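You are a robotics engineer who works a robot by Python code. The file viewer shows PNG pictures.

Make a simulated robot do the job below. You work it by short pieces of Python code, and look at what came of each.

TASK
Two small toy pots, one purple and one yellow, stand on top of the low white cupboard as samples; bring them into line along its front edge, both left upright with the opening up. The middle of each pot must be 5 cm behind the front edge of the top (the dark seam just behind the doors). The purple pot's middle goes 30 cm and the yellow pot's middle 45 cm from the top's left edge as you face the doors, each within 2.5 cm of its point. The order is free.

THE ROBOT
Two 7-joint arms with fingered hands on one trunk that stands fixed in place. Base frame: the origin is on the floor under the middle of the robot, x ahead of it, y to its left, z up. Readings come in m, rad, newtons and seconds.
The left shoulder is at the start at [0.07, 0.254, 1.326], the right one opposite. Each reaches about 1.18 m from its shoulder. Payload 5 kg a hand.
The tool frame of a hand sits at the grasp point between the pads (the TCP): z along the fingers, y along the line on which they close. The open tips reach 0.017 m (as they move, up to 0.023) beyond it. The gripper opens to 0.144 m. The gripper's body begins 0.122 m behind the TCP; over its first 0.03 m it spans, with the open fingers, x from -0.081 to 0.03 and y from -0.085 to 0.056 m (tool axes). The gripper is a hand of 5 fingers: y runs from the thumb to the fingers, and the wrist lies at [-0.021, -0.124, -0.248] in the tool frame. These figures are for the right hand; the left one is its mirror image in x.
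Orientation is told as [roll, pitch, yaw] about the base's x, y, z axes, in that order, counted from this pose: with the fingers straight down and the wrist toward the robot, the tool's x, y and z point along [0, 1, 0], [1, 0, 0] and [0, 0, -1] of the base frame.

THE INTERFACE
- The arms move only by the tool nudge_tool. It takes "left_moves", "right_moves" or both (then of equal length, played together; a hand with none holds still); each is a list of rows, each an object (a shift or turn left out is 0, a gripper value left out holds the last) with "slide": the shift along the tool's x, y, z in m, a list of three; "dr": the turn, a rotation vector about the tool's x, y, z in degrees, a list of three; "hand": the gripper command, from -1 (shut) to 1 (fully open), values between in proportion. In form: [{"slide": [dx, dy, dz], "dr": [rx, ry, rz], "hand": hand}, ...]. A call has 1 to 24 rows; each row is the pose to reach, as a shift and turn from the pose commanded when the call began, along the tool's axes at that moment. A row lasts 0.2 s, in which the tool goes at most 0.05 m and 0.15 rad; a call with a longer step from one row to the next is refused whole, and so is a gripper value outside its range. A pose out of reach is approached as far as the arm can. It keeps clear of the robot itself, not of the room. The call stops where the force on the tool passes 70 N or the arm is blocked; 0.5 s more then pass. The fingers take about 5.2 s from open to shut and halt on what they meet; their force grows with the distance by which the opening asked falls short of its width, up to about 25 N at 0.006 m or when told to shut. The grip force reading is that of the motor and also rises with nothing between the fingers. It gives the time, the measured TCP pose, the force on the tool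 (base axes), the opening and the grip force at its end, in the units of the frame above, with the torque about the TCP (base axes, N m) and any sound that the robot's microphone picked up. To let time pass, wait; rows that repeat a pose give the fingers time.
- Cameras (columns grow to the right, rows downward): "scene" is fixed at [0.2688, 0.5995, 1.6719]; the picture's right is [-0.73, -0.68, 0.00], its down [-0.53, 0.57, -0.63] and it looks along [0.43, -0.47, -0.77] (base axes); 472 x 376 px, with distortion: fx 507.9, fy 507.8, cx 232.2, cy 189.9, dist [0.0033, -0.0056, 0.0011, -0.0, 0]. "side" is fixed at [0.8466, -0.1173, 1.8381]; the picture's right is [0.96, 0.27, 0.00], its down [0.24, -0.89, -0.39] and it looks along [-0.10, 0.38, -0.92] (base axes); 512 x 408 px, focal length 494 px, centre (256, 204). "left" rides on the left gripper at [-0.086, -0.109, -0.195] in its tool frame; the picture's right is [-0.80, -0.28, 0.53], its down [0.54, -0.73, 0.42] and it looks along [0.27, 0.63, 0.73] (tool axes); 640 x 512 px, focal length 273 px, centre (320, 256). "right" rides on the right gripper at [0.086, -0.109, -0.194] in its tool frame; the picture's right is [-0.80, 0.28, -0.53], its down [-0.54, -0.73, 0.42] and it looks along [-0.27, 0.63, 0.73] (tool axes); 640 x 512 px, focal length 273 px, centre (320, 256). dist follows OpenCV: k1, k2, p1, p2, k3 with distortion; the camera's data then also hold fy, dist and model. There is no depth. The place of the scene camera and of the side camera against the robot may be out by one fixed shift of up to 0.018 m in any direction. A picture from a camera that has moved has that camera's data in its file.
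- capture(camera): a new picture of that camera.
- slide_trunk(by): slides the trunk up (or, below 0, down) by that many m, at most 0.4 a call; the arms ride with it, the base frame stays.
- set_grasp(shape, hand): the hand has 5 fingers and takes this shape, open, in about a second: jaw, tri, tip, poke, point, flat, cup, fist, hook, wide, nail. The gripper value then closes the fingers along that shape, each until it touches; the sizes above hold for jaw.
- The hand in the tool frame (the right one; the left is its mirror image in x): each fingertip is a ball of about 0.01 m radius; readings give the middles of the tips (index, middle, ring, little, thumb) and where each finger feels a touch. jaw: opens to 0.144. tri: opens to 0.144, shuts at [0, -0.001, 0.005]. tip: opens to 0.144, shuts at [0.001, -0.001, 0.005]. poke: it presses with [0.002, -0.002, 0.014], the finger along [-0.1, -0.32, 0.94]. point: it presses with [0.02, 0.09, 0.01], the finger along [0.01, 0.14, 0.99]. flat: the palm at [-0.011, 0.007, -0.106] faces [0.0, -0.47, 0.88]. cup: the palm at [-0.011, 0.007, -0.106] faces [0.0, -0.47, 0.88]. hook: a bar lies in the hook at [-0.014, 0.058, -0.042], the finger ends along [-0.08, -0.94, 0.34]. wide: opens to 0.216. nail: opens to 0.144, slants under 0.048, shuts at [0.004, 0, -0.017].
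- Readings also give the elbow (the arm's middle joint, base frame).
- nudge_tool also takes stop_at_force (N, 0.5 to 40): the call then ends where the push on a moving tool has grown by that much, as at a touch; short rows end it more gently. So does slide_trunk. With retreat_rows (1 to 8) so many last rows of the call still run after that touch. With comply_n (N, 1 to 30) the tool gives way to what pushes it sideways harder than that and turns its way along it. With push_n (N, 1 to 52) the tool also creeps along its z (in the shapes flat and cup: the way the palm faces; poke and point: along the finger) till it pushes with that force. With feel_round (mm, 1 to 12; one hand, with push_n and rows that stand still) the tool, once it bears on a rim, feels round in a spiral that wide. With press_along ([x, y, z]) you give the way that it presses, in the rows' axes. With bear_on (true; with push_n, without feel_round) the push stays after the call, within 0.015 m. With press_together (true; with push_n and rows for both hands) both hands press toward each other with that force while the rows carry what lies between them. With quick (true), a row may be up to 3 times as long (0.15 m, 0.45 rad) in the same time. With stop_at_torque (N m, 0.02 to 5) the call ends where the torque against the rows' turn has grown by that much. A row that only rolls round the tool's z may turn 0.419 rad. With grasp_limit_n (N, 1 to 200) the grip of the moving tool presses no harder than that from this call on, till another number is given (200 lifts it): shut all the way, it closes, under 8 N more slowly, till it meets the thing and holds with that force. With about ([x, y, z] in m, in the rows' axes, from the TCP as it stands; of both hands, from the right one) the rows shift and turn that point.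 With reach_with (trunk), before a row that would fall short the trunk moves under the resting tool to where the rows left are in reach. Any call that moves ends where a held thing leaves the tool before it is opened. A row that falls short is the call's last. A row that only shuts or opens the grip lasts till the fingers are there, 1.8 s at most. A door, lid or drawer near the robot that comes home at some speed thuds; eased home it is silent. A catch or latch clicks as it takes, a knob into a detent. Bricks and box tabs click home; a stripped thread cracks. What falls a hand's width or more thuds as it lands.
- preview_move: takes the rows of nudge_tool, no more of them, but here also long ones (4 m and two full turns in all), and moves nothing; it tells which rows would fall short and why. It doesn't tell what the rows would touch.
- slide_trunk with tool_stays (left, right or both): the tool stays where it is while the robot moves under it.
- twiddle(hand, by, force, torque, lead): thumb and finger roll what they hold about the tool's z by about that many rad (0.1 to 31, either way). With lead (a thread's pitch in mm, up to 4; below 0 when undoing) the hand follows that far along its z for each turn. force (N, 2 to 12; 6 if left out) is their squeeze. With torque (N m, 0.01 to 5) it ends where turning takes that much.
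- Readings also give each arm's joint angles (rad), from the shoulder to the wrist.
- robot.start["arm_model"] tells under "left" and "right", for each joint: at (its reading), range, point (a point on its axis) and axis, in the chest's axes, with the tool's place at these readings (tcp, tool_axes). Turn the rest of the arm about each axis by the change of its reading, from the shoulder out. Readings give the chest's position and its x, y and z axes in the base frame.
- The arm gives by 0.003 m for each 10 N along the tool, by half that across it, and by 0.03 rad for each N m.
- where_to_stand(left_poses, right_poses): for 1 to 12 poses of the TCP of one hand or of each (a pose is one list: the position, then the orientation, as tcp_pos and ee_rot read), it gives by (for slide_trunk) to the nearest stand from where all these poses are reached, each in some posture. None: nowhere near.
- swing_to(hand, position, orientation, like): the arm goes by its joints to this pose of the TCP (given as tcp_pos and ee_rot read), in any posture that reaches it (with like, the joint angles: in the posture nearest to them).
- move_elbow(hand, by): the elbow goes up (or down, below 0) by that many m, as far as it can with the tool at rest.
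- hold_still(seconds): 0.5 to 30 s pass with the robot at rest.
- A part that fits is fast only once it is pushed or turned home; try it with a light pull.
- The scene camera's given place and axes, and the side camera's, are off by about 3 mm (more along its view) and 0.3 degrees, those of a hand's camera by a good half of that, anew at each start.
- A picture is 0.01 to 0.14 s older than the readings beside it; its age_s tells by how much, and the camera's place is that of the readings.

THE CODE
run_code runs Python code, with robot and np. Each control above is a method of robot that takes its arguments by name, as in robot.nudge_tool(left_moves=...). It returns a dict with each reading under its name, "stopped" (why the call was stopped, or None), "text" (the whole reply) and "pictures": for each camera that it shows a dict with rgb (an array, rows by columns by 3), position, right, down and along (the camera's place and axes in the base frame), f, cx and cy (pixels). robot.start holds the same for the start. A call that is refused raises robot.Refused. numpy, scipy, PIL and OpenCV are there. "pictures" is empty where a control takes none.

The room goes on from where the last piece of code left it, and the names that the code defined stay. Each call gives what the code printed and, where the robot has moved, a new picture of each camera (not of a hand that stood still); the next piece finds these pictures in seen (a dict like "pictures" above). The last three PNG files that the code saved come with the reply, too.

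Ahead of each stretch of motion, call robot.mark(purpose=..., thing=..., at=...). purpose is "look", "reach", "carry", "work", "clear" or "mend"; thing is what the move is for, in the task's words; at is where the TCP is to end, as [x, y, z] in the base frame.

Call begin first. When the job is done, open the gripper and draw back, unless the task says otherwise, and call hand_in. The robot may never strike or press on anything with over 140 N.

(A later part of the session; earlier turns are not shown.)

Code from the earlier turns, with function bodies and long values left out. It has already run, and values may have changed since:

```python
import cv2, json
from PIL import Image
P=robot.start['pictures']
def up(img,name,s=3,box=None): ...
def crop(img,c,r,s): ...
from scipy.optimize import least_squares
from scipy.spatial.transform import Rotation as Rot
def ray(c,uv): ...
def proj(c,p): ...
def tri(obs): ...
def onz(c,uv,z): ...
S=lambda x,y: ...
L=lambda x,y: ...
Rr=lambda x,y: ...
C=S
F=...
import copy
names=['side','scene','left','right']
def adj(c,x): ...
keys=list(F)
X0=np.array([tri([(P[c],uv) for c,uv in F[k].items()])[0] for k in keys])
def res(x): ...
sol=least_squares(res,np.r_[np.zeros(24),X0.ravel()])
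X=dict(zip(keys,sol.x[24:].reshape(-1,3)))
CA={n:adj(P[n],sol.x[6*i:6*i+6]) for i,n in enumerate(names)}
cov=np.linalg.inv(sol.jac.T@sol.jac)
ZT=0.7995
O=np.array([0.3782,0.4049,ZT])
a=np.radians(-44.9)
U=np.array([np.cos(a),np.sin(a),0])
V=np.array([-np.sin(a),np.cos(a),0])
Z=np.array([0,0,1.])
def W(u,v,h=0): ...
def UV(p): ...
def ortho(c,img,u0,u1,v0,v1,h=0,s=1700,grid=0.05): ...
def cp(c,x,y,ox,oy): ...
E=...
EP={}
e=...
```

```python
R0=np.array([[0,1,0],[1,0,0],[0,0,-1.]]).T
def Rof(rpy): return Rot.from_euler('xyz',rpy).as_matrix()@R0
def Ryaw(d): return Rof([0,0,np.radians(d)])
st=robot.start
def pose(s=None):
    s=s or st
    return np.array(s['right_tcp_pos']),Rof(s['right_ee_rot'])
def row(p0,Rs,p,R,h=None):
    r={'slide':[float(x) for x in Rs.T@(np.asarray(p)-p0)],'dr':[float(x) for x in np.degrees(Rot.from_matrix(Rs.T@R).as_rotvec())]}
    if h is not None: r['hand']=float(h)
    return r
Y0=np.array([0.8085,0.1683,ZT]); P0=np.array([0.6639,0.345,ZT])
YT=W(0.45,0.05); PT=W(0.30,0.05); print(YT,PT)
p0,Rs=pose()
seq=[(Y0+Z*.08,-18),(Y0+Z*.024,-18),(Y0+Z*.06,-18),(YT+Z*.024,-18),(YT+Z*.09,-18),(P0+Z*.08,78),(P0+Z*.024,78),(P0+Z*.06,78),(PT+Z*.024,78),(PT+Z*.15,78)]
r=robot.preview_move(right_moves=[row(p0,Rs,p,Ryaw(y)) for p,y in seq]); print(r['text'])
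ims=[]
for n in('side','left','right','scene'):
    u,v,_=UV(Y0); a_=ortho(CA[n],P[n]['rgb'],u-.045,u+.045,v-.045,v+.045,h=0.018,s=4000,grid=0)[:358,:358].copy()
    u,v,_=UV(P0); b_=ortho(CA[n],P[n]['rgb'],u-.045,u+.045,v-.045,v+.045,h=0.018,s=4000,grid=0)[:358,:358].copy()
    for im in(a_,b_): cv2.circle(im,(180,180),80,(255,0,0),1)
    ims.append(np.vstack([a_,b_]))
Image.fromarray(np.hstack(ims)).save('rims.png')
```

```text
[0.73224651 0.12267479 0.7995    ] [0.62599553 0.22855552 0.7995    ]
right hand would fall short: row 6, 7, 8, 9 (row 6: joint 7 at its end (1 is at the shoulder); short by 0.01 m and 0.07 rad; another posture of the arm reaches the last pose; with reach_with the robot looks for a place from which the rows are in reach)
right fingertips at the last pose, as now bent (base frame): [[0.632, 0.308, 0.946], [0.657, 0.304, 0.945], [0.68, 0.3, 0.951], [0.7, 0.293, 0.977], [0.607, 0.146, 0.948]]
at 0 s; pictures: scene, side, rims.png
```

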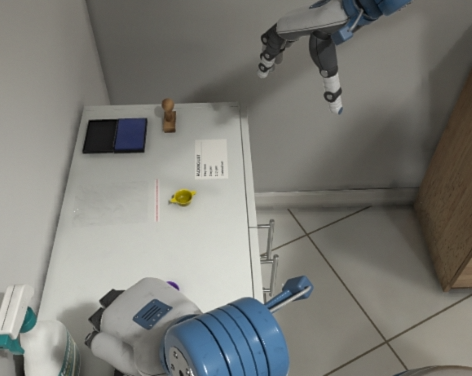

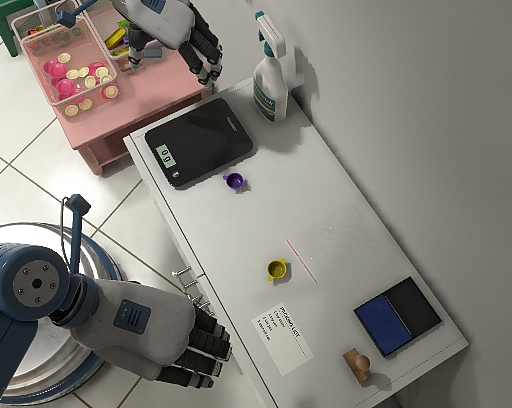

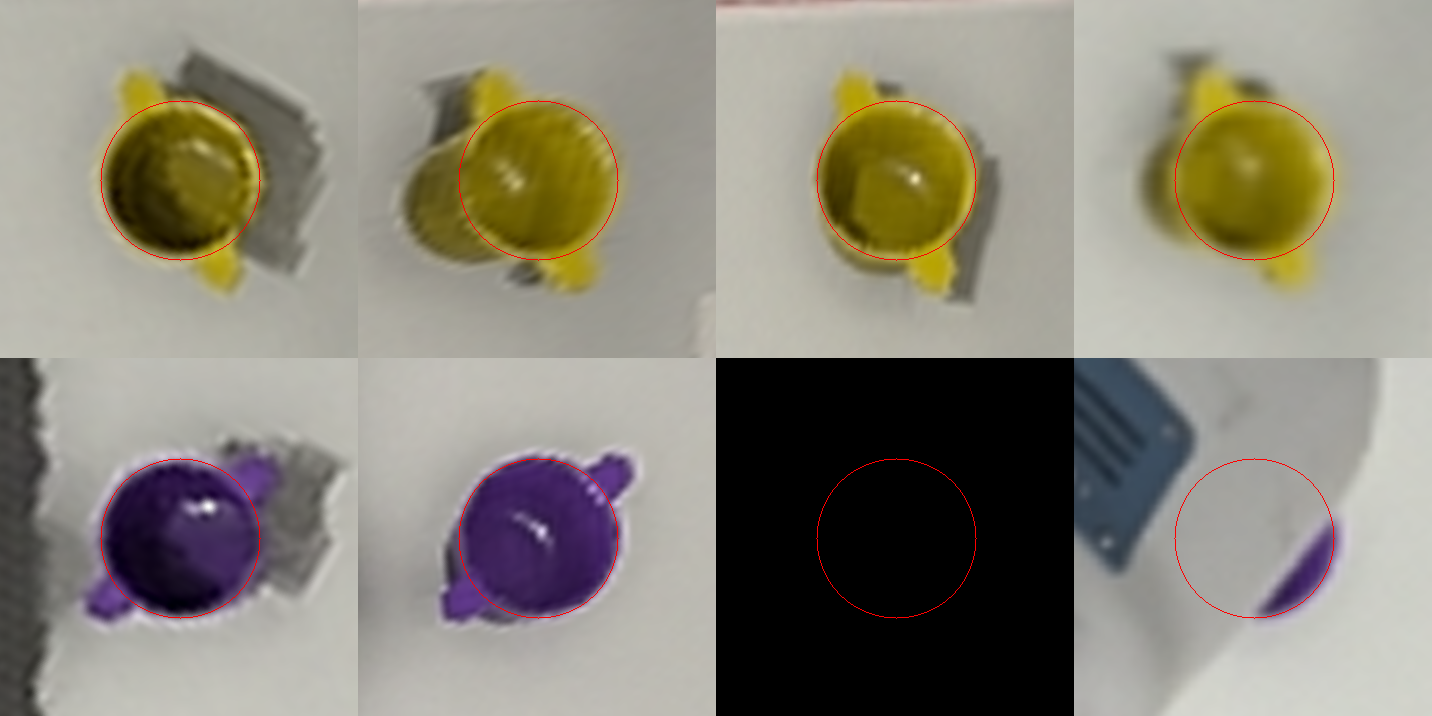

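```python
for yy,ye in((72,55),(68,50),(64,45),(60,45)):
    seq=[(Y0+Z*.08,-18),(Y0+Z*.024,-18),(Y0+Z*.06,-18),(YT+Z*.024,-18),(YT+Z*.09,-18),(P0+Z*.08,yy),(P0+Z*.024,yy),(P0+Z*.06,yy),(PT+Z*.024,yy),(PT+Z*.15,ye)]
    r=robot.preview_move(right_moves=[row(p0,Rs,p,Ryaw(y)) for p,y in seq]); print(yy,r['text'])
for yy in (84,76,70):
    seq=[(P0+Z*.08,yy),(P0+Z*.024,yy),(P0+Z*.06,yy),(PT+Z*.024,yy-20),(PT+Z*.09,yy-20),(Y0+Z*.08,-15),(Y0+Z*.024,-15),(Y0+Z*.06,-15),(YT+Z*.024,-15),(YT+Z*.15,-15)]
    r=robot.preview_move(right_moves=[row(p0,Rs,p,Ryaw(y)) for p,y in seq]); print('purple first',yy,r['text'])
print({k:v for k,v in r.items() if k not in('pictures','text')})
```

```text
72 every row is in reach
right fingertips at the last pose, as now bent (base frame): [[0.663, 0.299, 0.946], [0.684, 0.285, 0.945], [0.704, 0.273, 0.951], [0.72, 0.258, 0.977], [0.577, 0.159, 0.948]]
68 every row is in reach
right fingertips at the last pose, as now bent (base frame): [[0.669, 0.295, 0.946], [0.689, 0.28, 0.945], [0.707, 0.266, 0.951], [0.722, 0.249, 0.977], [0.571, 0.164, 0.948]]
64 every row is in reach
right fingertips at the last pose, as now bent (base frame): [[0.675, 0.291, 0.946], [0.693, 0.274, 0.945], [0.71, 0.258, 0.951], [0.724, 0.241, 0.977], [0.566, 0.168, 0.948]]
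60 every row is in reach
right fingertips at the last pose, as now bent (base frame): [[0.675, 0.291, 0.946], [0.693, 0.274, 0.945], [0.71, 0.258, 0.951], [0.724, 0.241, 0.977], [0.566, 0.168, 0.948]]
purple first 84 right hand would fall short: row 1, 2, 3, 4 (row 1: joint 7 at its end (1 is at the shoulder); short by 0.049 m and 0.157 rad; another posture of the arm reaches the last pose; with reach_with the robot looks for a place from which the rows are in reach)
right fingertips at the last pose, as now bent (base frame): [[0.811, 0.109, 0.946], [0.806, 0.085, 0.945], [0.801, 0.062, 0.951], [0.792, 0.042, 0.977], [0.65, 0.143, 0.948]]
purple first 76 right hand would fall short: row 1, 2, 3 (row 1: joint 7 at its end (1 is at the shoulder); short by 0.012 m and 0.035 rad; another posture of the arm reaches the last pose; with reach_with the robot looks for a place from which the rows are in reach)
right fingertips at the last pose, as now bent (base frame): [[0.811, 0.109, 0.946], [0.806, 0.085, 0.945], [0.801, 0.062, 0.951], [0.792, 0.042, 0.977], [0.65, 0.143, 0.948]]
purple first 70 every row is in reach
right fingertips at the last pose, as now bent (base frame): [[0.811, 0.109, 0.946], [0.806, 0.085, 0.945], [0.801, 0.062, 0.951], [0.792, 0.042, 0.977], [0.65, 0.143, 0.948]]
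{'stopped': None, 'every row is in reach': '', 'right fingertips at the last pose, as now bent (base frame)': [[0.811, 0.109, 0.946], [0.806, 0.085, 0.945], [0.801, 0.062, 0.951], [0.792, 0.042, 0.977], [0.65, 0.143, 0.948]]}
at 0 s; pictures: scene, side
```

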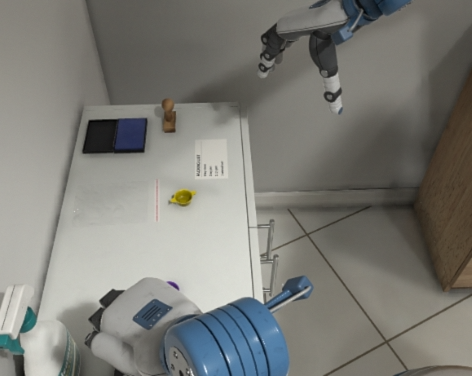

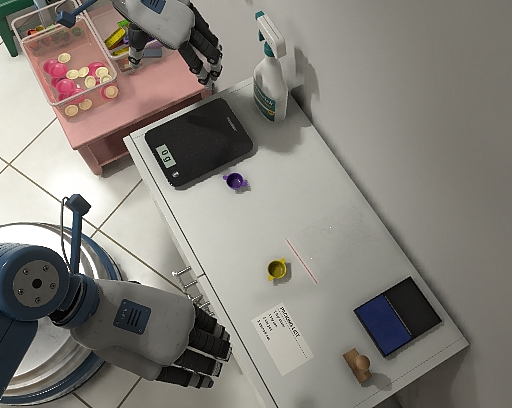

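```python
def hv(w): return w/0.072-1
def show(s):
    for k in('t','stopped','right_tcp_pos','right_ee_rot','right_force','right_torque','right_grip_width','right_gripper_force','right_fingertips','right_joint angles','right_elbow'):
        print(k,s.get(k))
    for k in s:
        if k not in robot.start: print('*',k,s[k])
def ease(t): return t*t*(3-2*t)
def bez(pts,t):
    pts=[np.asarray(p,float) for p in pts]
    while len(pts)>1: pts=[a*(1-t)+b*t for a,b in zip(pts[:-1],pts[1:])]
    return pts[0]
def path(ctrl,R1,n,h=None,h0=None,rot=(0,1),start=None):
    p0,Rs=start or pose(); rv=Rot.from_matrix(Rs.T@R1).as_rotvec(); rows=[]
    for i in range(1,n+1):
        t=ease(i/n); p=bez([p0]+list(ctrl),t)
        tr=ease(np.clip((i/n-rot[0])/(rot[1]-rot[0]),0,1))
        hh=None if h is None else (h if h0 is None else h0+(h-h0)*i/n)
        rows.append(row(p0,Rs,p,Rs@Rot.from_rotvec(rv*tr).as_matrix(),hh))
    return rows
RY=Ryaw(-18)
pre=Y0+Z*0.075+RY[:,0]*0.0035
robot.mark(purpose='reach',thing='yellow pot',at=[float(x) for x in pre-Z*0.05])
st=robot.set_grasp(shape='tri',hand='right'); show(st)
st=robot.nudge_tool(right_moves=path([pre+Z*0.08,pre],RY,14,h=hv(0.072))); show(st)
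```

```text
t 0.9
stopped None
right_tcp_pos [0.6819, -0.0329, 1.0664]
right_ee_rot [-0.003, 0.001, 0.0]
right_force [0.3, -0.2, 0.5]
right_torque [-0.02, -0.01, -0.01]
right_grip_width 0.1432
right_gripper_force 0.0
right_fingertips [[0.012, 0.0805, 0.0049], [-0.0131, 0.0822, 0.0056], [-0.036, -0.0093, -0.0718], [-0.052, -0.0116, -0.0822], [-0.0007, -0.083, 0.0032]]
right_joint angles [1.595, 0.585, -1.62, 2.07, -2.218, 1.487, -1.616]
right_elbow [0.4803, -0.484, 1.3328]
t 4.9
stopped None
right_tcp_pos [0.8086, 0.1691, 0.8761]
right_ee_rot [0.002, -0.001, -0.313]
right_force [0.7, -0.9, -0.3]
right_torque [-0.01, -0.02, -0.02]
right_grip_width 0.0717
right_gripper_force 0.0
right_fingertips [[0.0127, 0.0459, 0.0057], [-0.014, 0.0457, 0.0052], [-0.0344, -0.0101, -0.0787], [-0.052, -0.0112, -0.0873], [0.0002, -0.0468, 0.0037]]
right_joint angles [1.318, -0.016, -1.667, 1.23, -2.438, 1.443, -1.45]
right_elbow [0.5203, -0.2095, 1.2046]
* right joints allow a turn about the tool's z of [0.873, -1.222]
at 5 s; pictures: scene, right, side
```

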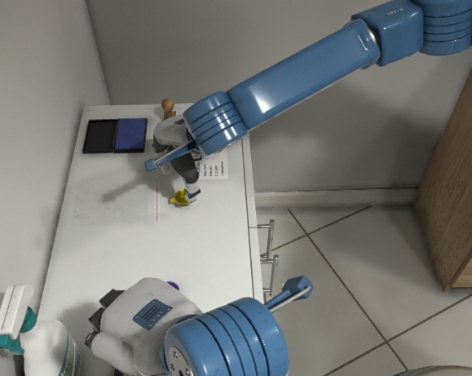

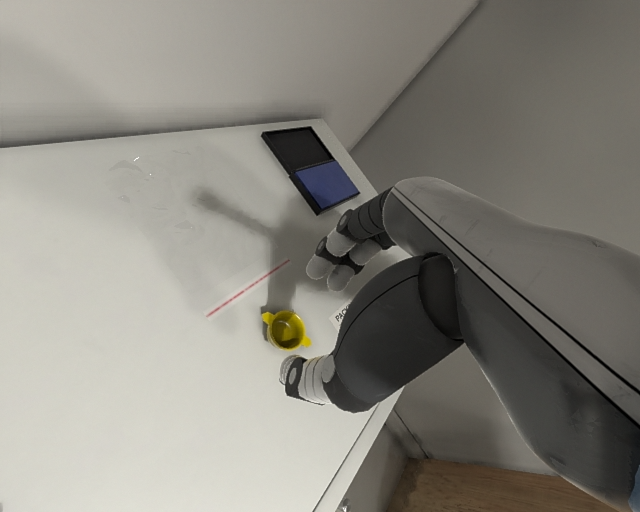

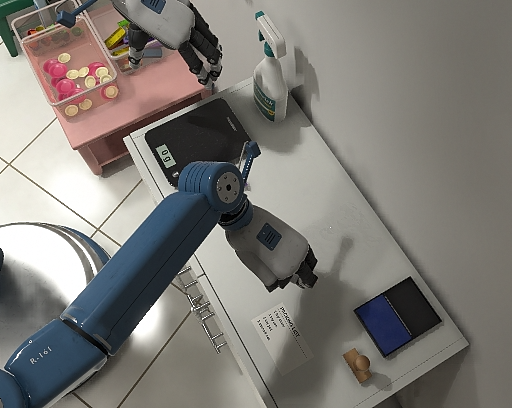

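```python
c1=seen['right']; 
def overlay(c,img,box,s,pts,name=None):
    x0,y0,x1,y1=box
    im=cv2.resize(img[y0:y1,x0:x1],None,fx=s,fy=s,interpolation=cv2.INTER_CUBIC)
    for p in pts:
        q=(proj(c,p)-[x0,y0])*s
        cv2.circle(im,(int(q[0]),int(q[1])),2,(255,0,0),-1)
    if name: Image.fromarray(im).save(name)
    return im
def ring(c,r,n=24): return [c+r*np.array([np.cos(t),np.sin(t),0]) for t in np.linspace(0,2*np.pi,n,endpoint=False)]
def tips(s=None):
    s=s or st; p,R=pose(s); return [p+R@np.array(t) for t in s['right_fingertips']]
overlay(c1,c1['rgb'],(190,230,380,420),7,ring(Y0+Z*.018,.02)+[EP['y1'],EP['y2'],X['rl'],X['rr'],X['TL']]+tips(),'ov.png');
print(st['text'])
```

```text
t: 4.9
left_tcp_pos: [0.5017, 0.466, 1.0084]
left_ee_rot: [-0.003, 0.002, 0.0]
left_force: [0.3, 0.8, -0.9]
left_torque: [-0.01, 0.0, -0.01]
left_grip_width: 0.1435
left_gripper_force: 0.1
left_shape: jaw
left_fingertips: [[-0.0088, 0.0808, 0.0055], [0.0157, 0.0823, 0.0066], [0.0388, 0.0824, 0.0004], [0.0606, 0.0794, -0.0272], [0.0, -0.0826, 0.0025]]
left_joint angles: [-0.241, 0.85, 0.469, 2.417, 0.881, -1.566, 0.374]
left_elbow: [0.0291, 0.6161, 1.0301]
right_tcp_pos: [0.8086, 0.1691, 0.8761]
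right_ee_rot: [0.002, -0.001, -0.313]
right_force: [0.7, -0.9, -0.3]
right_torque: [-0.01, -0.02, -0.02]
right_grip_width: 0.0717
right_gripper_force: 0.0
right_shape: tri
right_fingertips: [[0.0127, 0.0459, 0.0057], [-0.014, 0.0457, 0.0052], [-0.0344, -0.0101, -0.0787], [-0.052, -0.0112, -0.0873], [0.0002, -0.0468, 0.0037]]
right_joint angles: [1.318, -0.016, -1.667, 1.23, -2.438, 1.443, -1.45]
right_elbow: [0.5203, -0.2095, 1.2046]
right joints allow a turn about the tool's z of: [0.873, -1.222]
trunk travel left (down, up): [-0.424, 0.516]
chest position: [0.0069, 0.0026, 1.3259]
chest axes: [[1.0, 0.0, -0.0047], [0.0, 1.0, -0.0028], [0.0047, 0.0028, 1.0]]
at 5 s; pictures: ov.png
```

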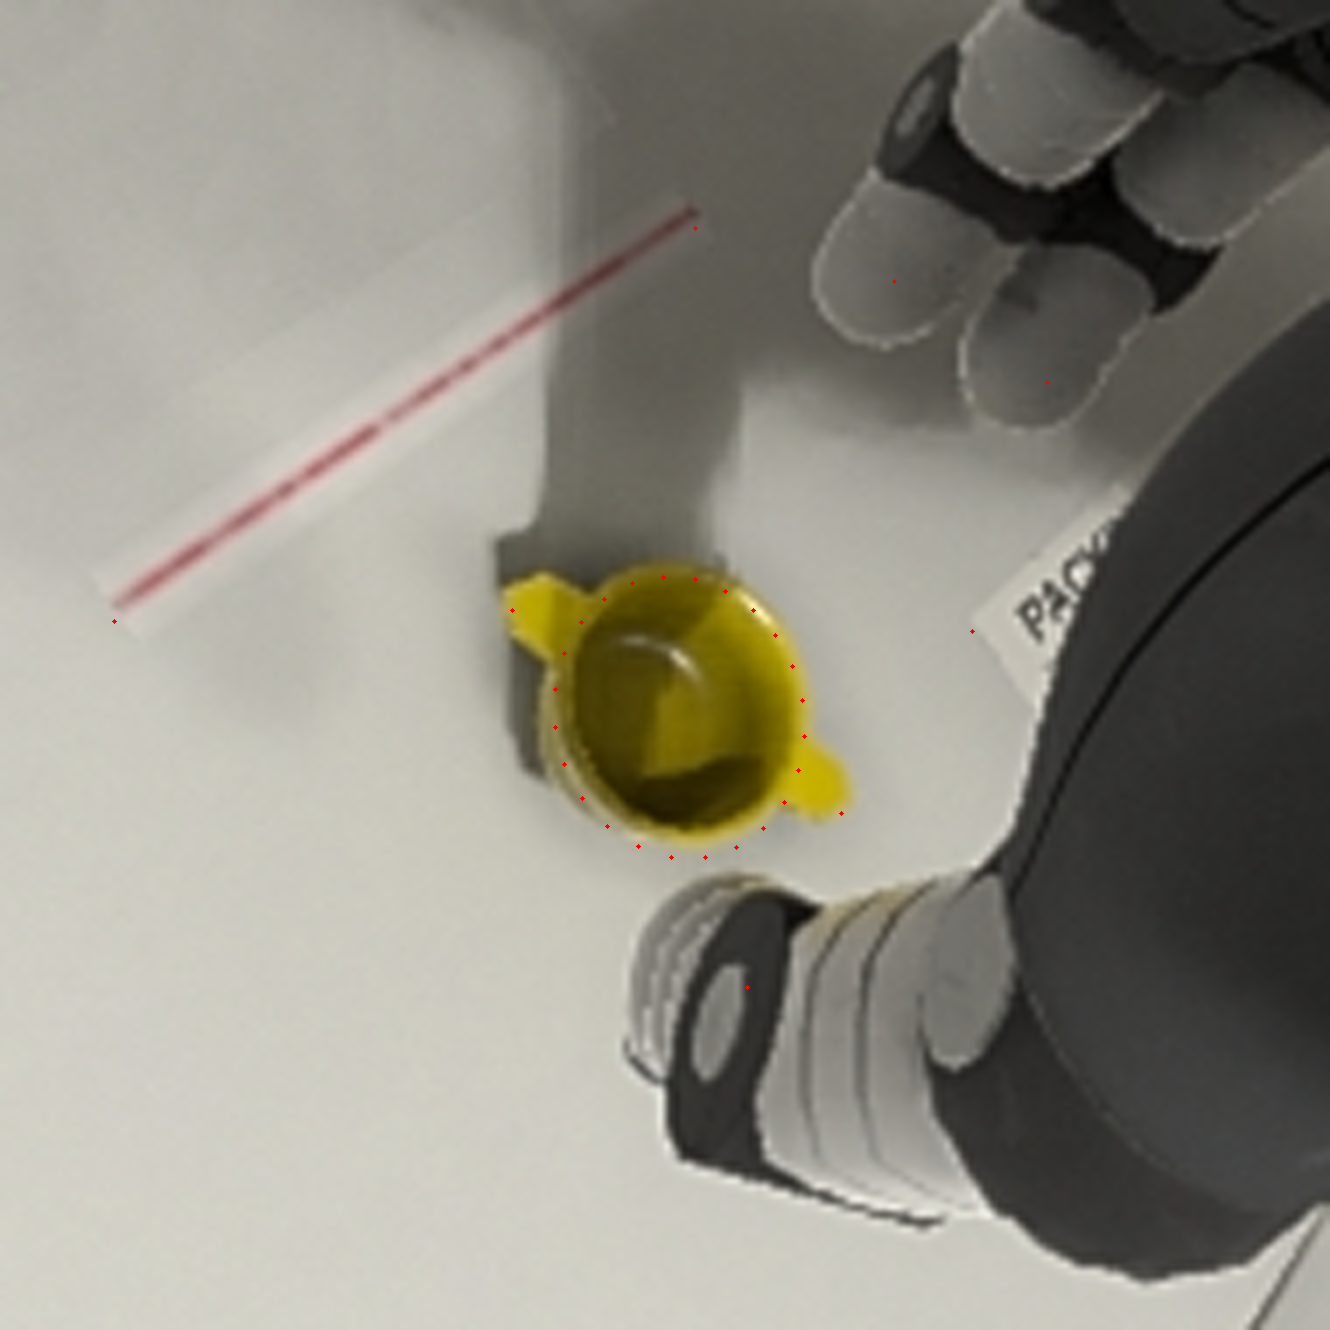

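```python
def adjc(c,x):
    # correction in the camera's own axes
    B=np.stack([c['right'],c['down'],c['along']],1)
    return adj(c,np.r_[B@x[:3],B@x[3:]])
N=lambda x,y:np.array([190+x/7,230+y/7])
G=copy.deepcopy(F); G.update(copy.deepcopy(E))
for k,uv in dict(rl=N(116,607),rr=N(696,209),TL=N(973,617),y1=N(509,598),y2=N(846,802)).items(): G[k]['r1']=uv
views={n:(P[n],i) for i,n in enumerate(names)}; views['r1']=(c1,3)
def bundle(G,views):
    ks=list(G); flat=[i for i,k in enumerate(ks) if k in F and k!='gap']
    X0=np.array([tri([(views[c][0],uv) for c,uv in G[k].items()])[0] for k in ks])
    def res(x):
        cams={n:adjc(c,x[6*i:6*i+6]) for n,(c,i) in views.items()}
        Xx=x[24:].reshape(-1,3); r=[]
        for k,p in zip(ks,Xx):
            for c,uv in G[k].items(): r+=list((proj(cams[c],p)-uv)/0.4)
        for i in range(4):
            sp,sr=(0.009,0.005) if i<2 else (0.002,0.0035)
            r+=list(x[6*i:6*i+3]/sp)+list(x[6*i+3:6*i+6]/sr)
        r+=list((Xx[flat,2]-Xx[flat,2].mean())/0.001)
        return np.array(r)
    sol=least_squares(res,np.r_[np.zeros(24),X0.ravel()])
    print(sol.cost,np.sqrt(np.diag(np.linalg.inv(sol.jac.T@sol.jac)))[24:27])
    return sol.x[:24].reshape(4,6),dict(zip(ks,sol.x[24:].reshape(-1,3)))
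cx_,X2=bundle(G,views)
print(cx_.round(4))
for k,v in X2.items(): print(k,v.round(4))
print((X2['y1']+X2['y2'])/2,(X2['p1']+X2['p2'])/2)
```

```text
17.11305232859491 [0.00133922 0.00146859 0.00195297]
[[-0.0038 -0.0006  0.0006 -0.0021 -0.001   0.0002]
 [ 0.0042  0.0024  0.0001  0.0022 -0.0022  0.0022]
 [-0.0013 -0.0006  0.0007 -0.0004 -0.0012 -0.0013]
 [ 0.0006  0.0011  0.0002 -0.0013 -0.0008 -0.0002]]
TL [0.8377 0.1068 0.8009]
TR [0.9263 0.0182 0.8009]
BR [ 0.8733 -0.0355  0.8002]
BL [0.784  0.0534 0.8003]
rl [0.8121 0.2447 0.8009]
rr [0.8994 0.1659 0.8006]
gap [0.6607 0.1231 0.7976]
backR [1.225  0.1256 0.8009]
seamL [0.3792 0.4048 0.8008]
doorL [0.3676 0.3906 0.8008]
seamR [ 0.9399 -0.1538  0.8009]
p1 [0.635  0.3484 0.8173]
p2 [0.694  0.3419 0.8187]
y1 [0.8188 0.1961 0.8177]
y2 [0.7987 0.1406 0.8177]
[0.80874508 0.16833287 0.81767273] [0.66451391 0.34514893 0.8179856 ]
at 5 s; pictures: none, as the robot has not moved
```

```python
ZT=0.8005
Y0=np.array([0.8087,0.1683,ZT]); P0=np.array([0.6645,0.3451,ZT]); O=np.array([0.3786,0.4050,ZT])
OFF=np.array([-0.0004,0.001,0])   # pot's middle in the tool frame
g=Y0+Z*0.0172-RY@OFF
robot.mark(purpose='reach',thing='yellow pot',at=[float(x) for x in g])
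st=robot.nudge_tool(right_moves=path([g+Z*0.03,g],RY,8,h=hv(0.058)),stop_at_force=4); show(st); print(g)
```

```text
t 7.9
stopped None
right_tcp_pos [0.8082, 0.1717, 0.8175]
right_ee_rot [0.002, -0.001, -0.313]
right_force [0.2, 0.7, -0.1]
right_torque [-0.03, 0.03, -0.04]
right_grip_width 0.0574
right_gripper_force 0.1
right_fingertips [[0.0121, 0.0386, 0.0054], [-0.0132, 0.0398, 0.0063], [-0.0344, -0.0101, -0.0787], [-0.0515, -0.0117, -0.087], [0.0005, -0.0403, 0.0046]]
right_joint angles [1.26, -0.042, -1.712, 1.152, -2.475, 1.37, -1.433]
right_elbow [0.5132, -0.1995, 1.1782]
* right joints allow a turn about the tool's z of [0.698, -1.222]
[0.80787255 0.16898944 0.8177    ]
at 8 s; pictures: scene, right, side
```

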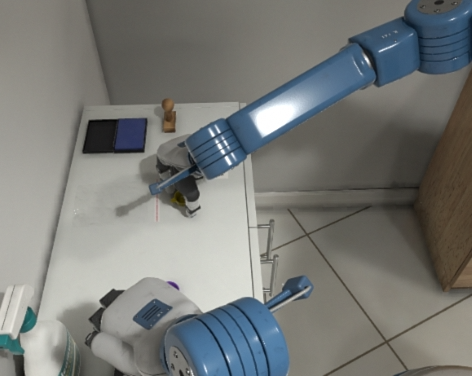

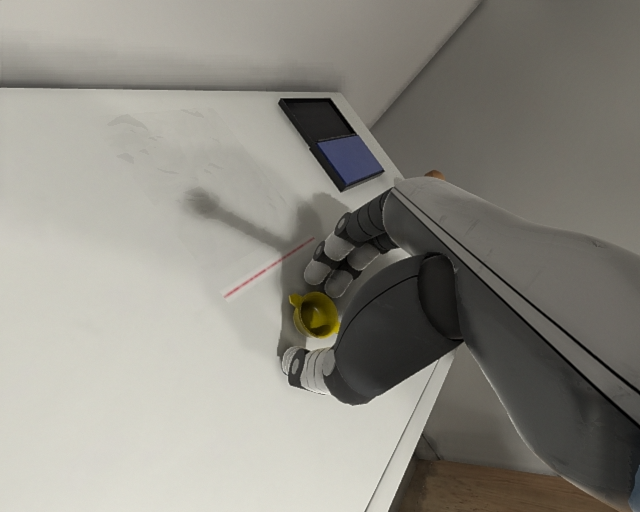

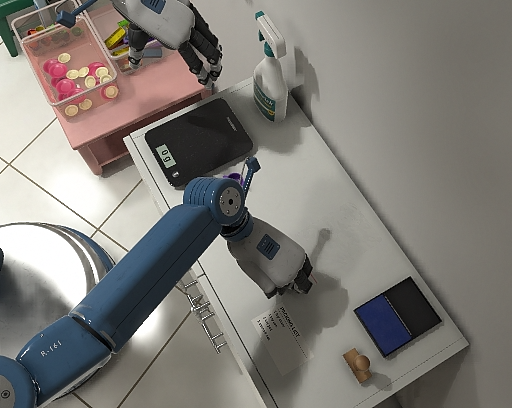

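```python
c2=seen['right']; c=adjc(c2,cx_[3])
overlay(c,c['rgb'],(215,225,375,405),7,ring(Y0+Z*.0175,.02)+[X2['y1'],X2['y2'],X2['rl'],X2['rr']]+tips(),'ov.png');
p,R=pose(); print(R.T@(Y0-p))
```

```text
[-0.00311485  0.00150561  0.01699532]
at 8 s; pictures: ov.png
```

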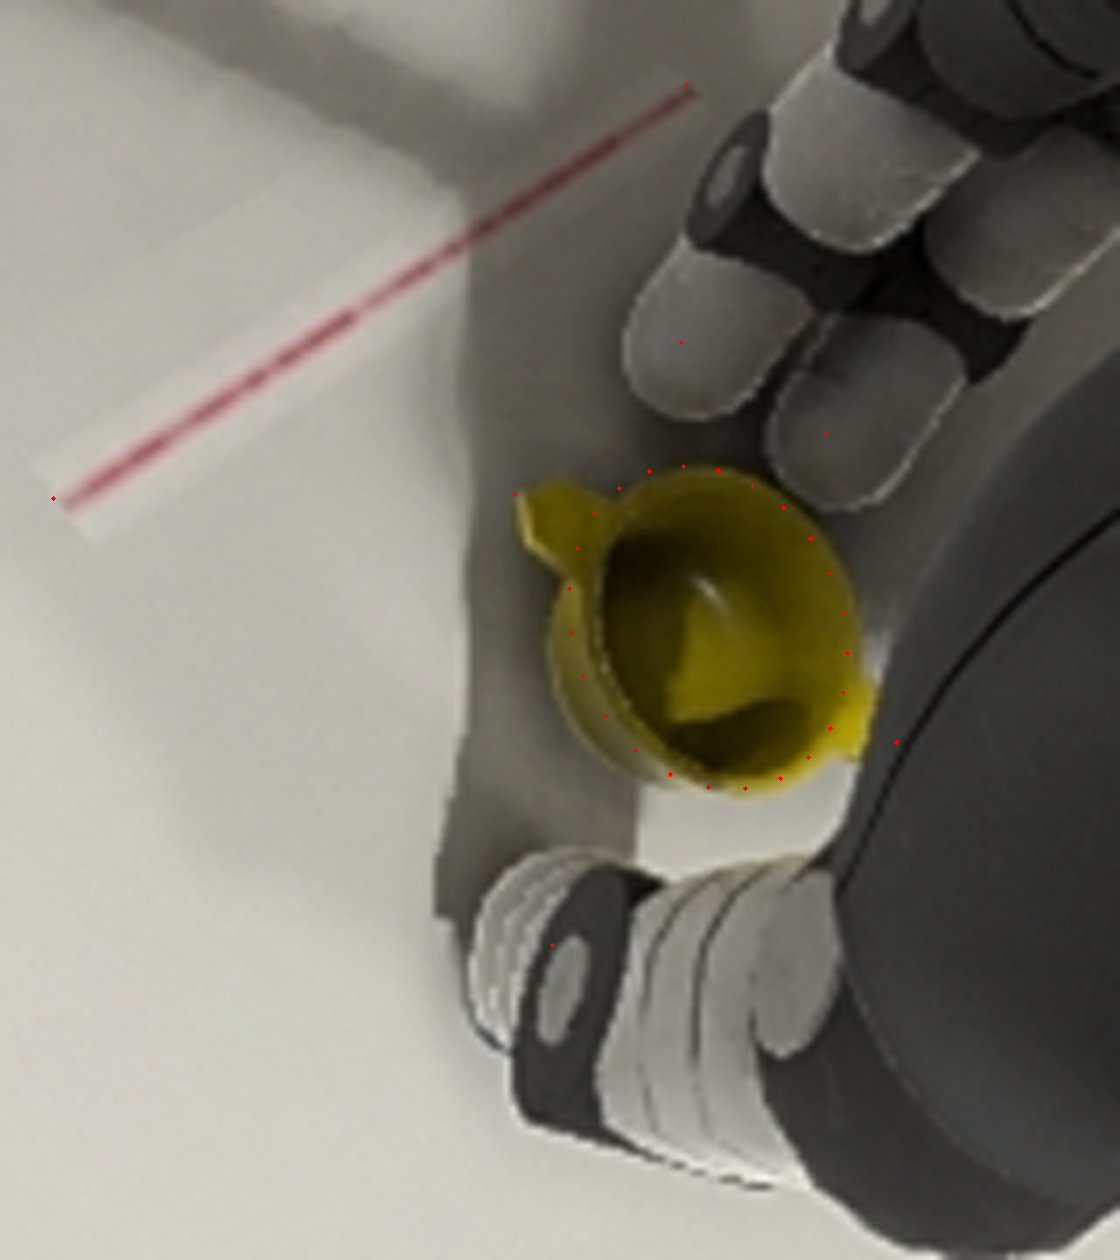

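```python
st=robot.nudge_tool(right_moves=[{'slide':[-0.0025,0,0],'hand':-1},{'slide':[-0.0025,0,0],'hand':-1}]+[{'slide':[-0.0025,0,0]}]*4,grasp_limit_n=5); show(st)
c2=robot.capture(camera='right')['pictures']['right']; c=adjc(c2,cx_[3])
overlay(c,c['rgb'],(215,225,375,405),6,ring(Y0+Z*.0175,.02)+tips(),'ov.png');
```

```text
t 9.6
stopped None
right_tcp_pos [0.8062, 0.1682, 0.8173]
right_ee_rot [0.002, 0.001, -0.313]
right_force [-0.1, 0.1, 0.2]
right_torque [0.02, 0.0, 0.0]
right_grip_width 0.0293
right_gripper_force 5.5
right_fingertips [[0.0128, 0.0262, 0.0066], [-0.0116, 0.021, 0.0059], [-0.0353, -0.0092, -0.0816], [-0.051, -0.0102, -0.0909], [-0.001, -0.0252, 0.0035]]
right_joint angles [1.26, -0.035, -1.714, 1.164, -2.475, 1.374, -1.429]
right_elbow [0.5148, -0.2036, 1.181]
* left_mean force [-0.07, -0.23, -0.03]
* right_mean force [-0.52, 0.12, 1.36]
* right_touch [[0.0119, 0.0177, 0.0029], [-0.0077, 0.014, 0.0026], None, None, [0.0012, -0.0183, 0.0049]]
* right joints allow a turn about the tool's z of [0.698, -1.222]
at 10 s; pictures: scene, right, side, ov.png
```

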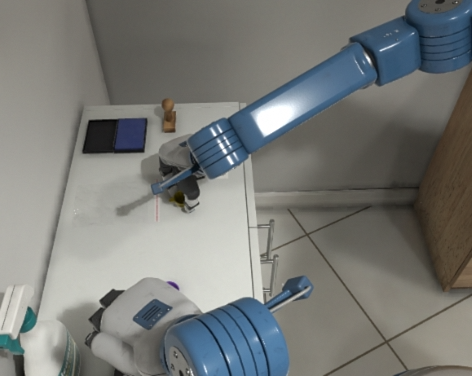

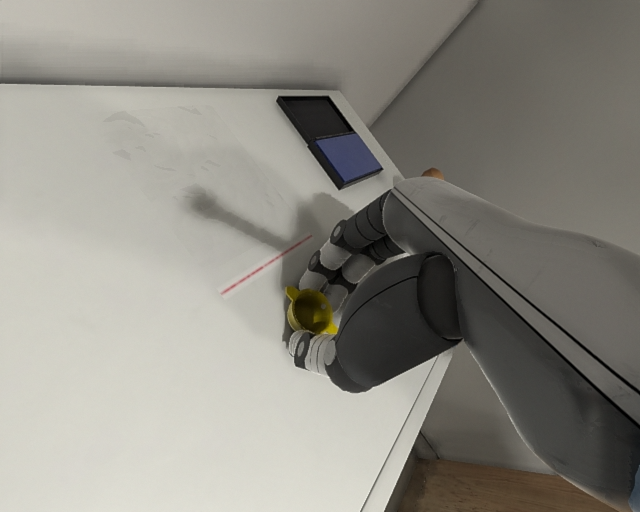

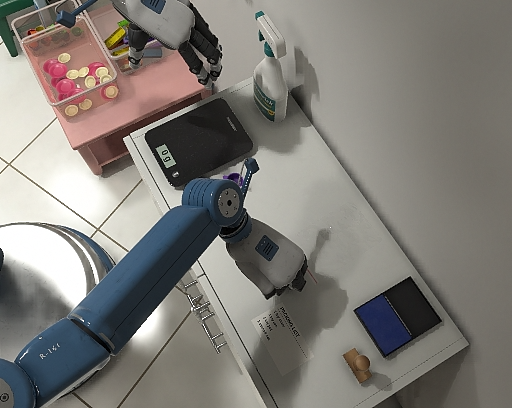

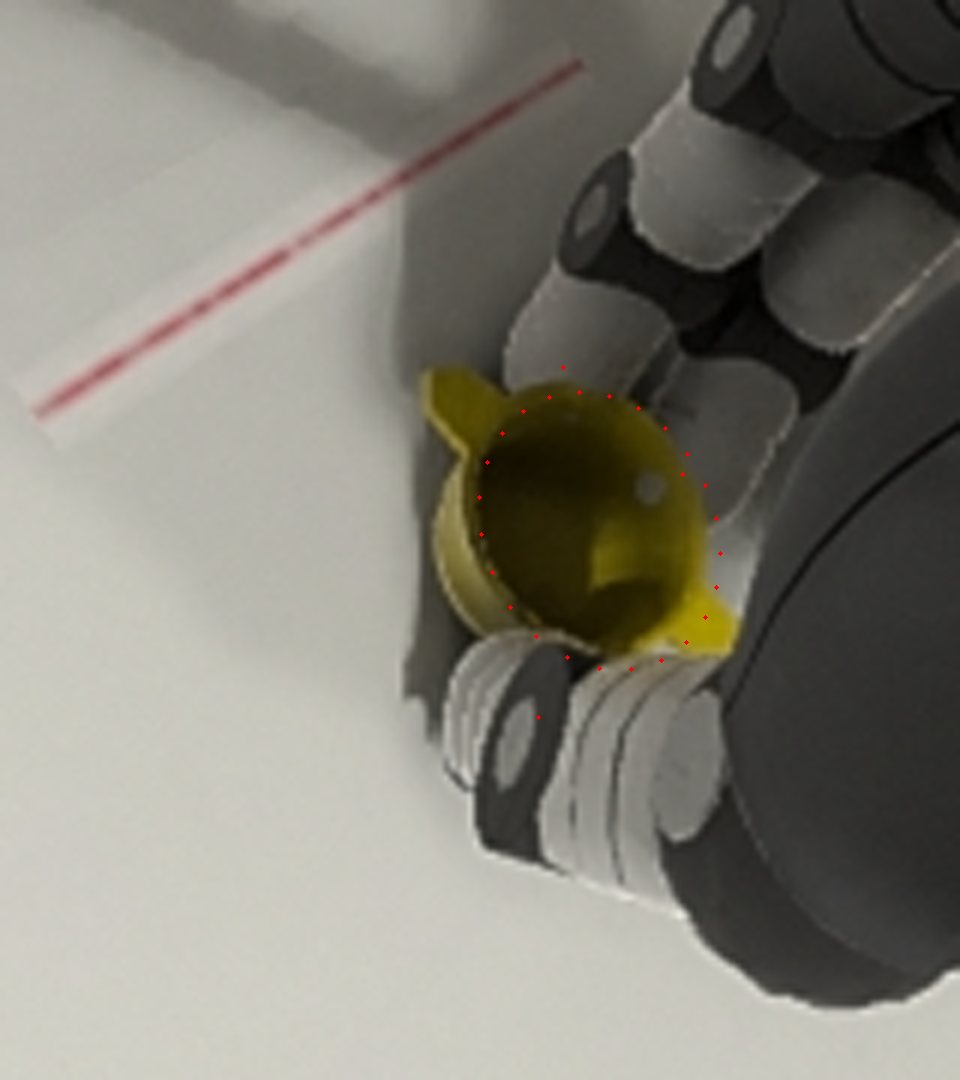

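```python
OFF=np.array([0.002,0.001,0]); zg=0.8173
YT=W(0.451,0.05); PT=W(0.301,0.05)
t=YT-RY@OFF; t[2]=zg
robot.mark(purpose='carry',thing='yellow pot',at=[float(x) for x in t])
p,R=pose()
st=robot.nudge_tool(right_moves=path([p+Z*0.05,t+Z*0.055,t+Z*0.008],R,12)); show(st); print(t)
c2=robot.capture(camera='right')['pictures']['right']; c=adjc(c2,cx_[3])
overlay(c,c['rgb'],(195,225,425,512),4,ring(YT+Z*.0255,.02)+tips()+[W(u,0) for u in np.arange(0.3,0.6,0.02)],'ov.png');
```

```text
t 12.6
stopped None
right_tcp_pos [0.7318, 0.1191, 0.8256]
right_ee_rot [0.002, -0.001, -0.313]
right_force [-0.9, -0.5, 0.9]
right_torque [-0.01, -0.01, 0.03]
right_grip_width 0.0284
right_gripper_force 5.0
right_fingertips [[0.0116, 0.0257, 0.0054], [-0.0128, 0.0198, 0.0055], [-0.0358, -0.0083, -0.0908], [-0.0518, -0.0087, -0.0982], [-0.001, -0.0252, 0.0035]]
right_joint angles [1.264, 0.124, -1.735, 1.51, -2.51, 1.508, -1.295]
right_elbow [0.5164, -0.279, 1.1818]
* right_touch [[0.0109, 0.0171, 0.0028], [-0.0071, 0.014, 0.0039], None, None, [0.002, -0.017, 0.002]]
* right joints allow a turn about the tool's z of [1.745, -1.396]
[0.73178575 0.12047582 0.8173    ]
at 13 s; pictures: scene, right, side, ov.png
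```

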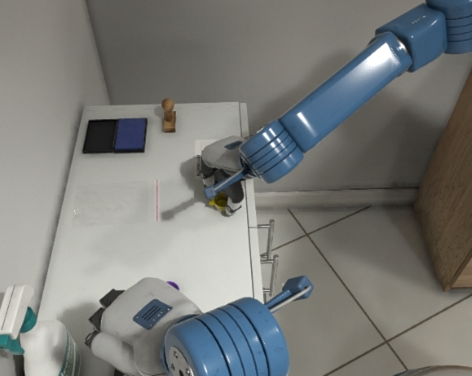

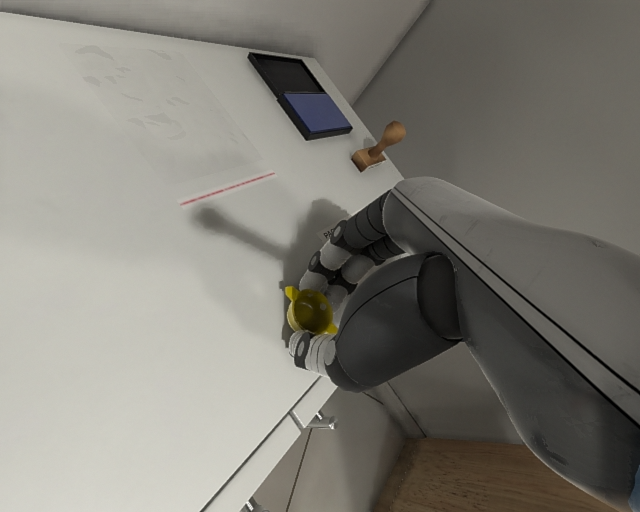

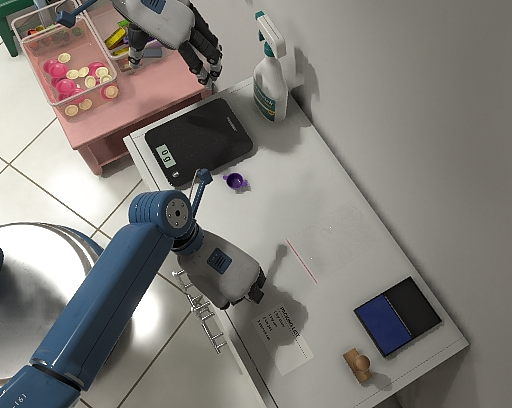

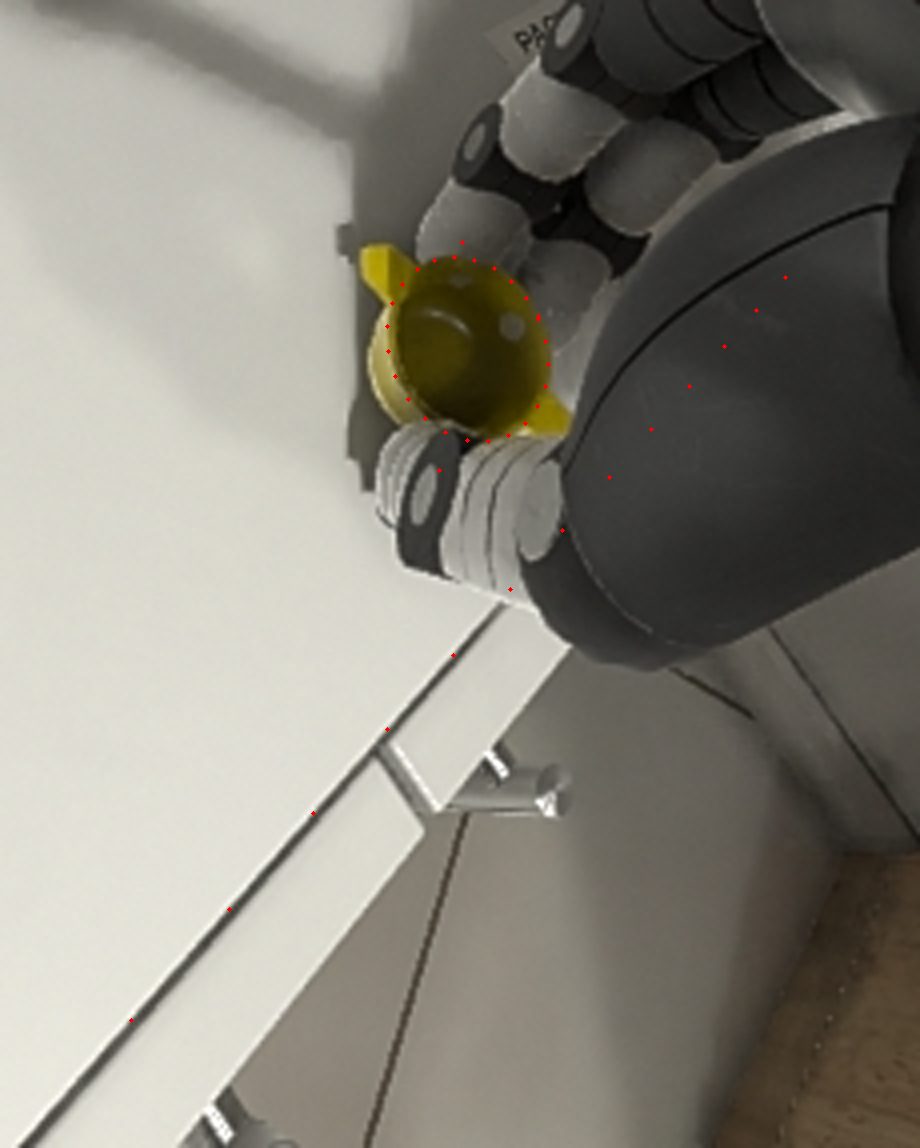

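```python
p,R=pose()
st=robot.nudge_tool(right_moves=path([np.r_[p[:2],zg-0.0006]],R,4),stop_at_force=3); show(st)
```

```text
t 13.8
stopped None
right_tcp_pos [0.7312, 0.1198, 0.8165]
right_ee_rot [0.002, 0.001, -0.313]
right_force [-1.2, -0.1, 1.3]
right_torque [0.05, 0.03, -0.01]
right_grip_width 0.0284
right_gripper_force 5.1
right_fingertips [[0.0116, 0.0257, 0.0054], [-0.0128, 0.0198, 0.0055], [-0.0358, -0.0083, -0.0908], [-0.0518, -0.0087, -0.0982], [-0.001, -0.0252, 0.0035]]
right_joint angles [1.255, 0.122, -1.742, 1.497, -2.517, 1.496, -1.292]
right_elbow [0.5137, -0.2777, 1.1761]
* right_touch [[0.0114, 0.0174, 0.0033], [-0.0075, 0.014, 0.0036], None, None, [0.002, -0.0202, 0.0058]]
* right joints allow a turn about the tool's z of [1.745, -1.396]
at 14 s; pictures: scene, right, side
```

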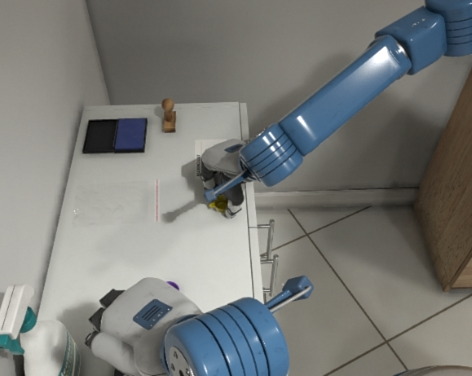

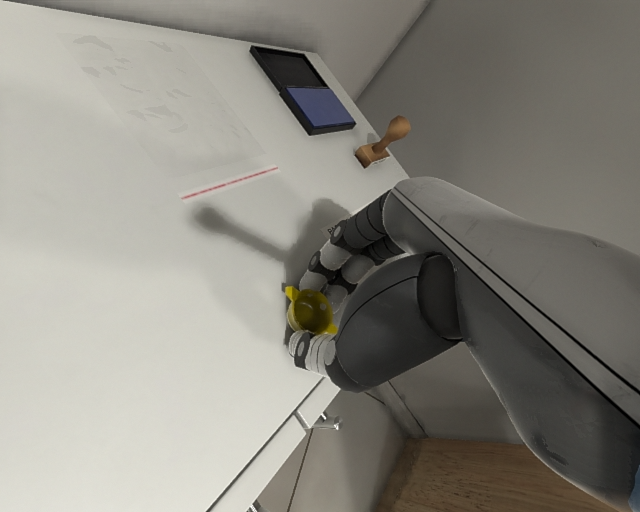

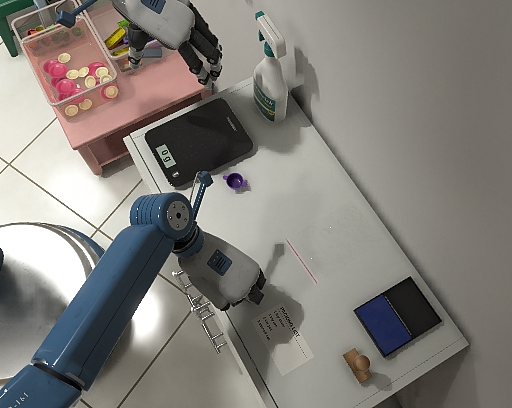

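```python
p,R=pose()
robot.mark(purpose='clear',thing='yellow pot',at=[float(x) for x in p])
st=robot.nudge_tool(right_moves=[{'hand':hv(0.060)}]); show(st)
RP=Ryaw(70)
OFF=np.array([0.0,0.001,0])
g=P0+Z*0.0168-RP@OFF
p,R=pose()
rows=path([p+Z*0.09,p+Z*0.10,g+Z*0.09,g+Z*0.04],RP,23,rot=(0.17,0.97))
pv=robot.preview_move(right_moves=rows); print(pv['text'])
if st['right_grip_width']>0.054 and 'every row is in reach' in pv['text']:
    robot.mark(purpose='reach',thing='purple pot',at=[float(x) for x in g])
    st=robot.nudge_tool(right_moves=rows); show(st); print(g)
    c2=robot.capture(camera='right')['pictures']['right']; c=adjc(c2,cx_[3])
    overlay(c,c['rgb'],(200,235,370,415),6,ring(P0+Z*.0175,.02)+tips()+[X2['p1'],X2['p2']],'ov.png');
```

```text
t 15.5
stopped None
right_tcp_pos [0.7313, 0.12, 0.8163]
right_ee_rot [0.002, -0.001, -0.313]
right_force [-0.3, 0.2, 0.0]
right_torque [-0.03, 0.03, 0.0]
right_grip_width 0.063
right_gripper_force 5.0
right_fingertips [[0.0122, 0.0431, 0.0053], [-0.0118, 0.0405, 0.0053], [-0.0347, -0.0093, -0.0792], [-0.0514, -0.0114, -0.0889], [0.0001, -0.0418, 0.0035]]
right_joint angles [1.255, 0.12, -1.742, 1.497, -2.517, 1.497, -1.29]
right_elbow [0.5137, -0.2777, 1.1761]
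* left_mean force [0.02, 0.0, -0.04]
* right_mean force [0.01, 0.19, 1.02]
* right_touch [None, [-0.018, 0.0374, 0.0171], None, None, None]
* right joints allow a turn about the tool's z of [1.745, -1.396]
every row is in reach
right fingertips at the last pose, as now bent (base frame): [[0.669, 0.39, 0.853], [0.691, 0.379, 0.851], [0.695, 0.324, 0.936], [0.711, 0.316, 0.946], [0.651, 0.306, 0.854]]
t 16.1
stopped stopped in row 2 (right hand): the held thing left the tool; the commanded pose is now the measured one
right_tcp_pos [0.7324, 0.1215, 0.8202]
right_ee_rot [0.002, -0.001, -0.313]
right_force [-0.4, 0.2, -0.2]
right_torque [-0.02, 0.0, 0.01]
right_grip_width 0.06
right_gripper_force 0.2
right_fingertips [[0.0115, 0.0404, 0.006], [-0.0118, 0.0403, 0.0055], [-0.0347, -0.0093, -0.0792], [-0.0522, -0.0115, -0.0885], [-0.0001, -0.0417, 0.0041]]
right_joint angles [1.258, 0.12, -1.74, 1.501, -2.513, 1.499, -1.292]
right_elbow [0.5134, -0.2782, 1.1779]
* right joints allow a turn about the tool's z of [1.745, -1.396]
* stopped in row 2 (right hand) the held thing left the tool; the commanded pose is now the measured one
[0.66415798 0.34416031 0.8173    ]
at 16 s; pictures: scene, right, side, ov.png
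```

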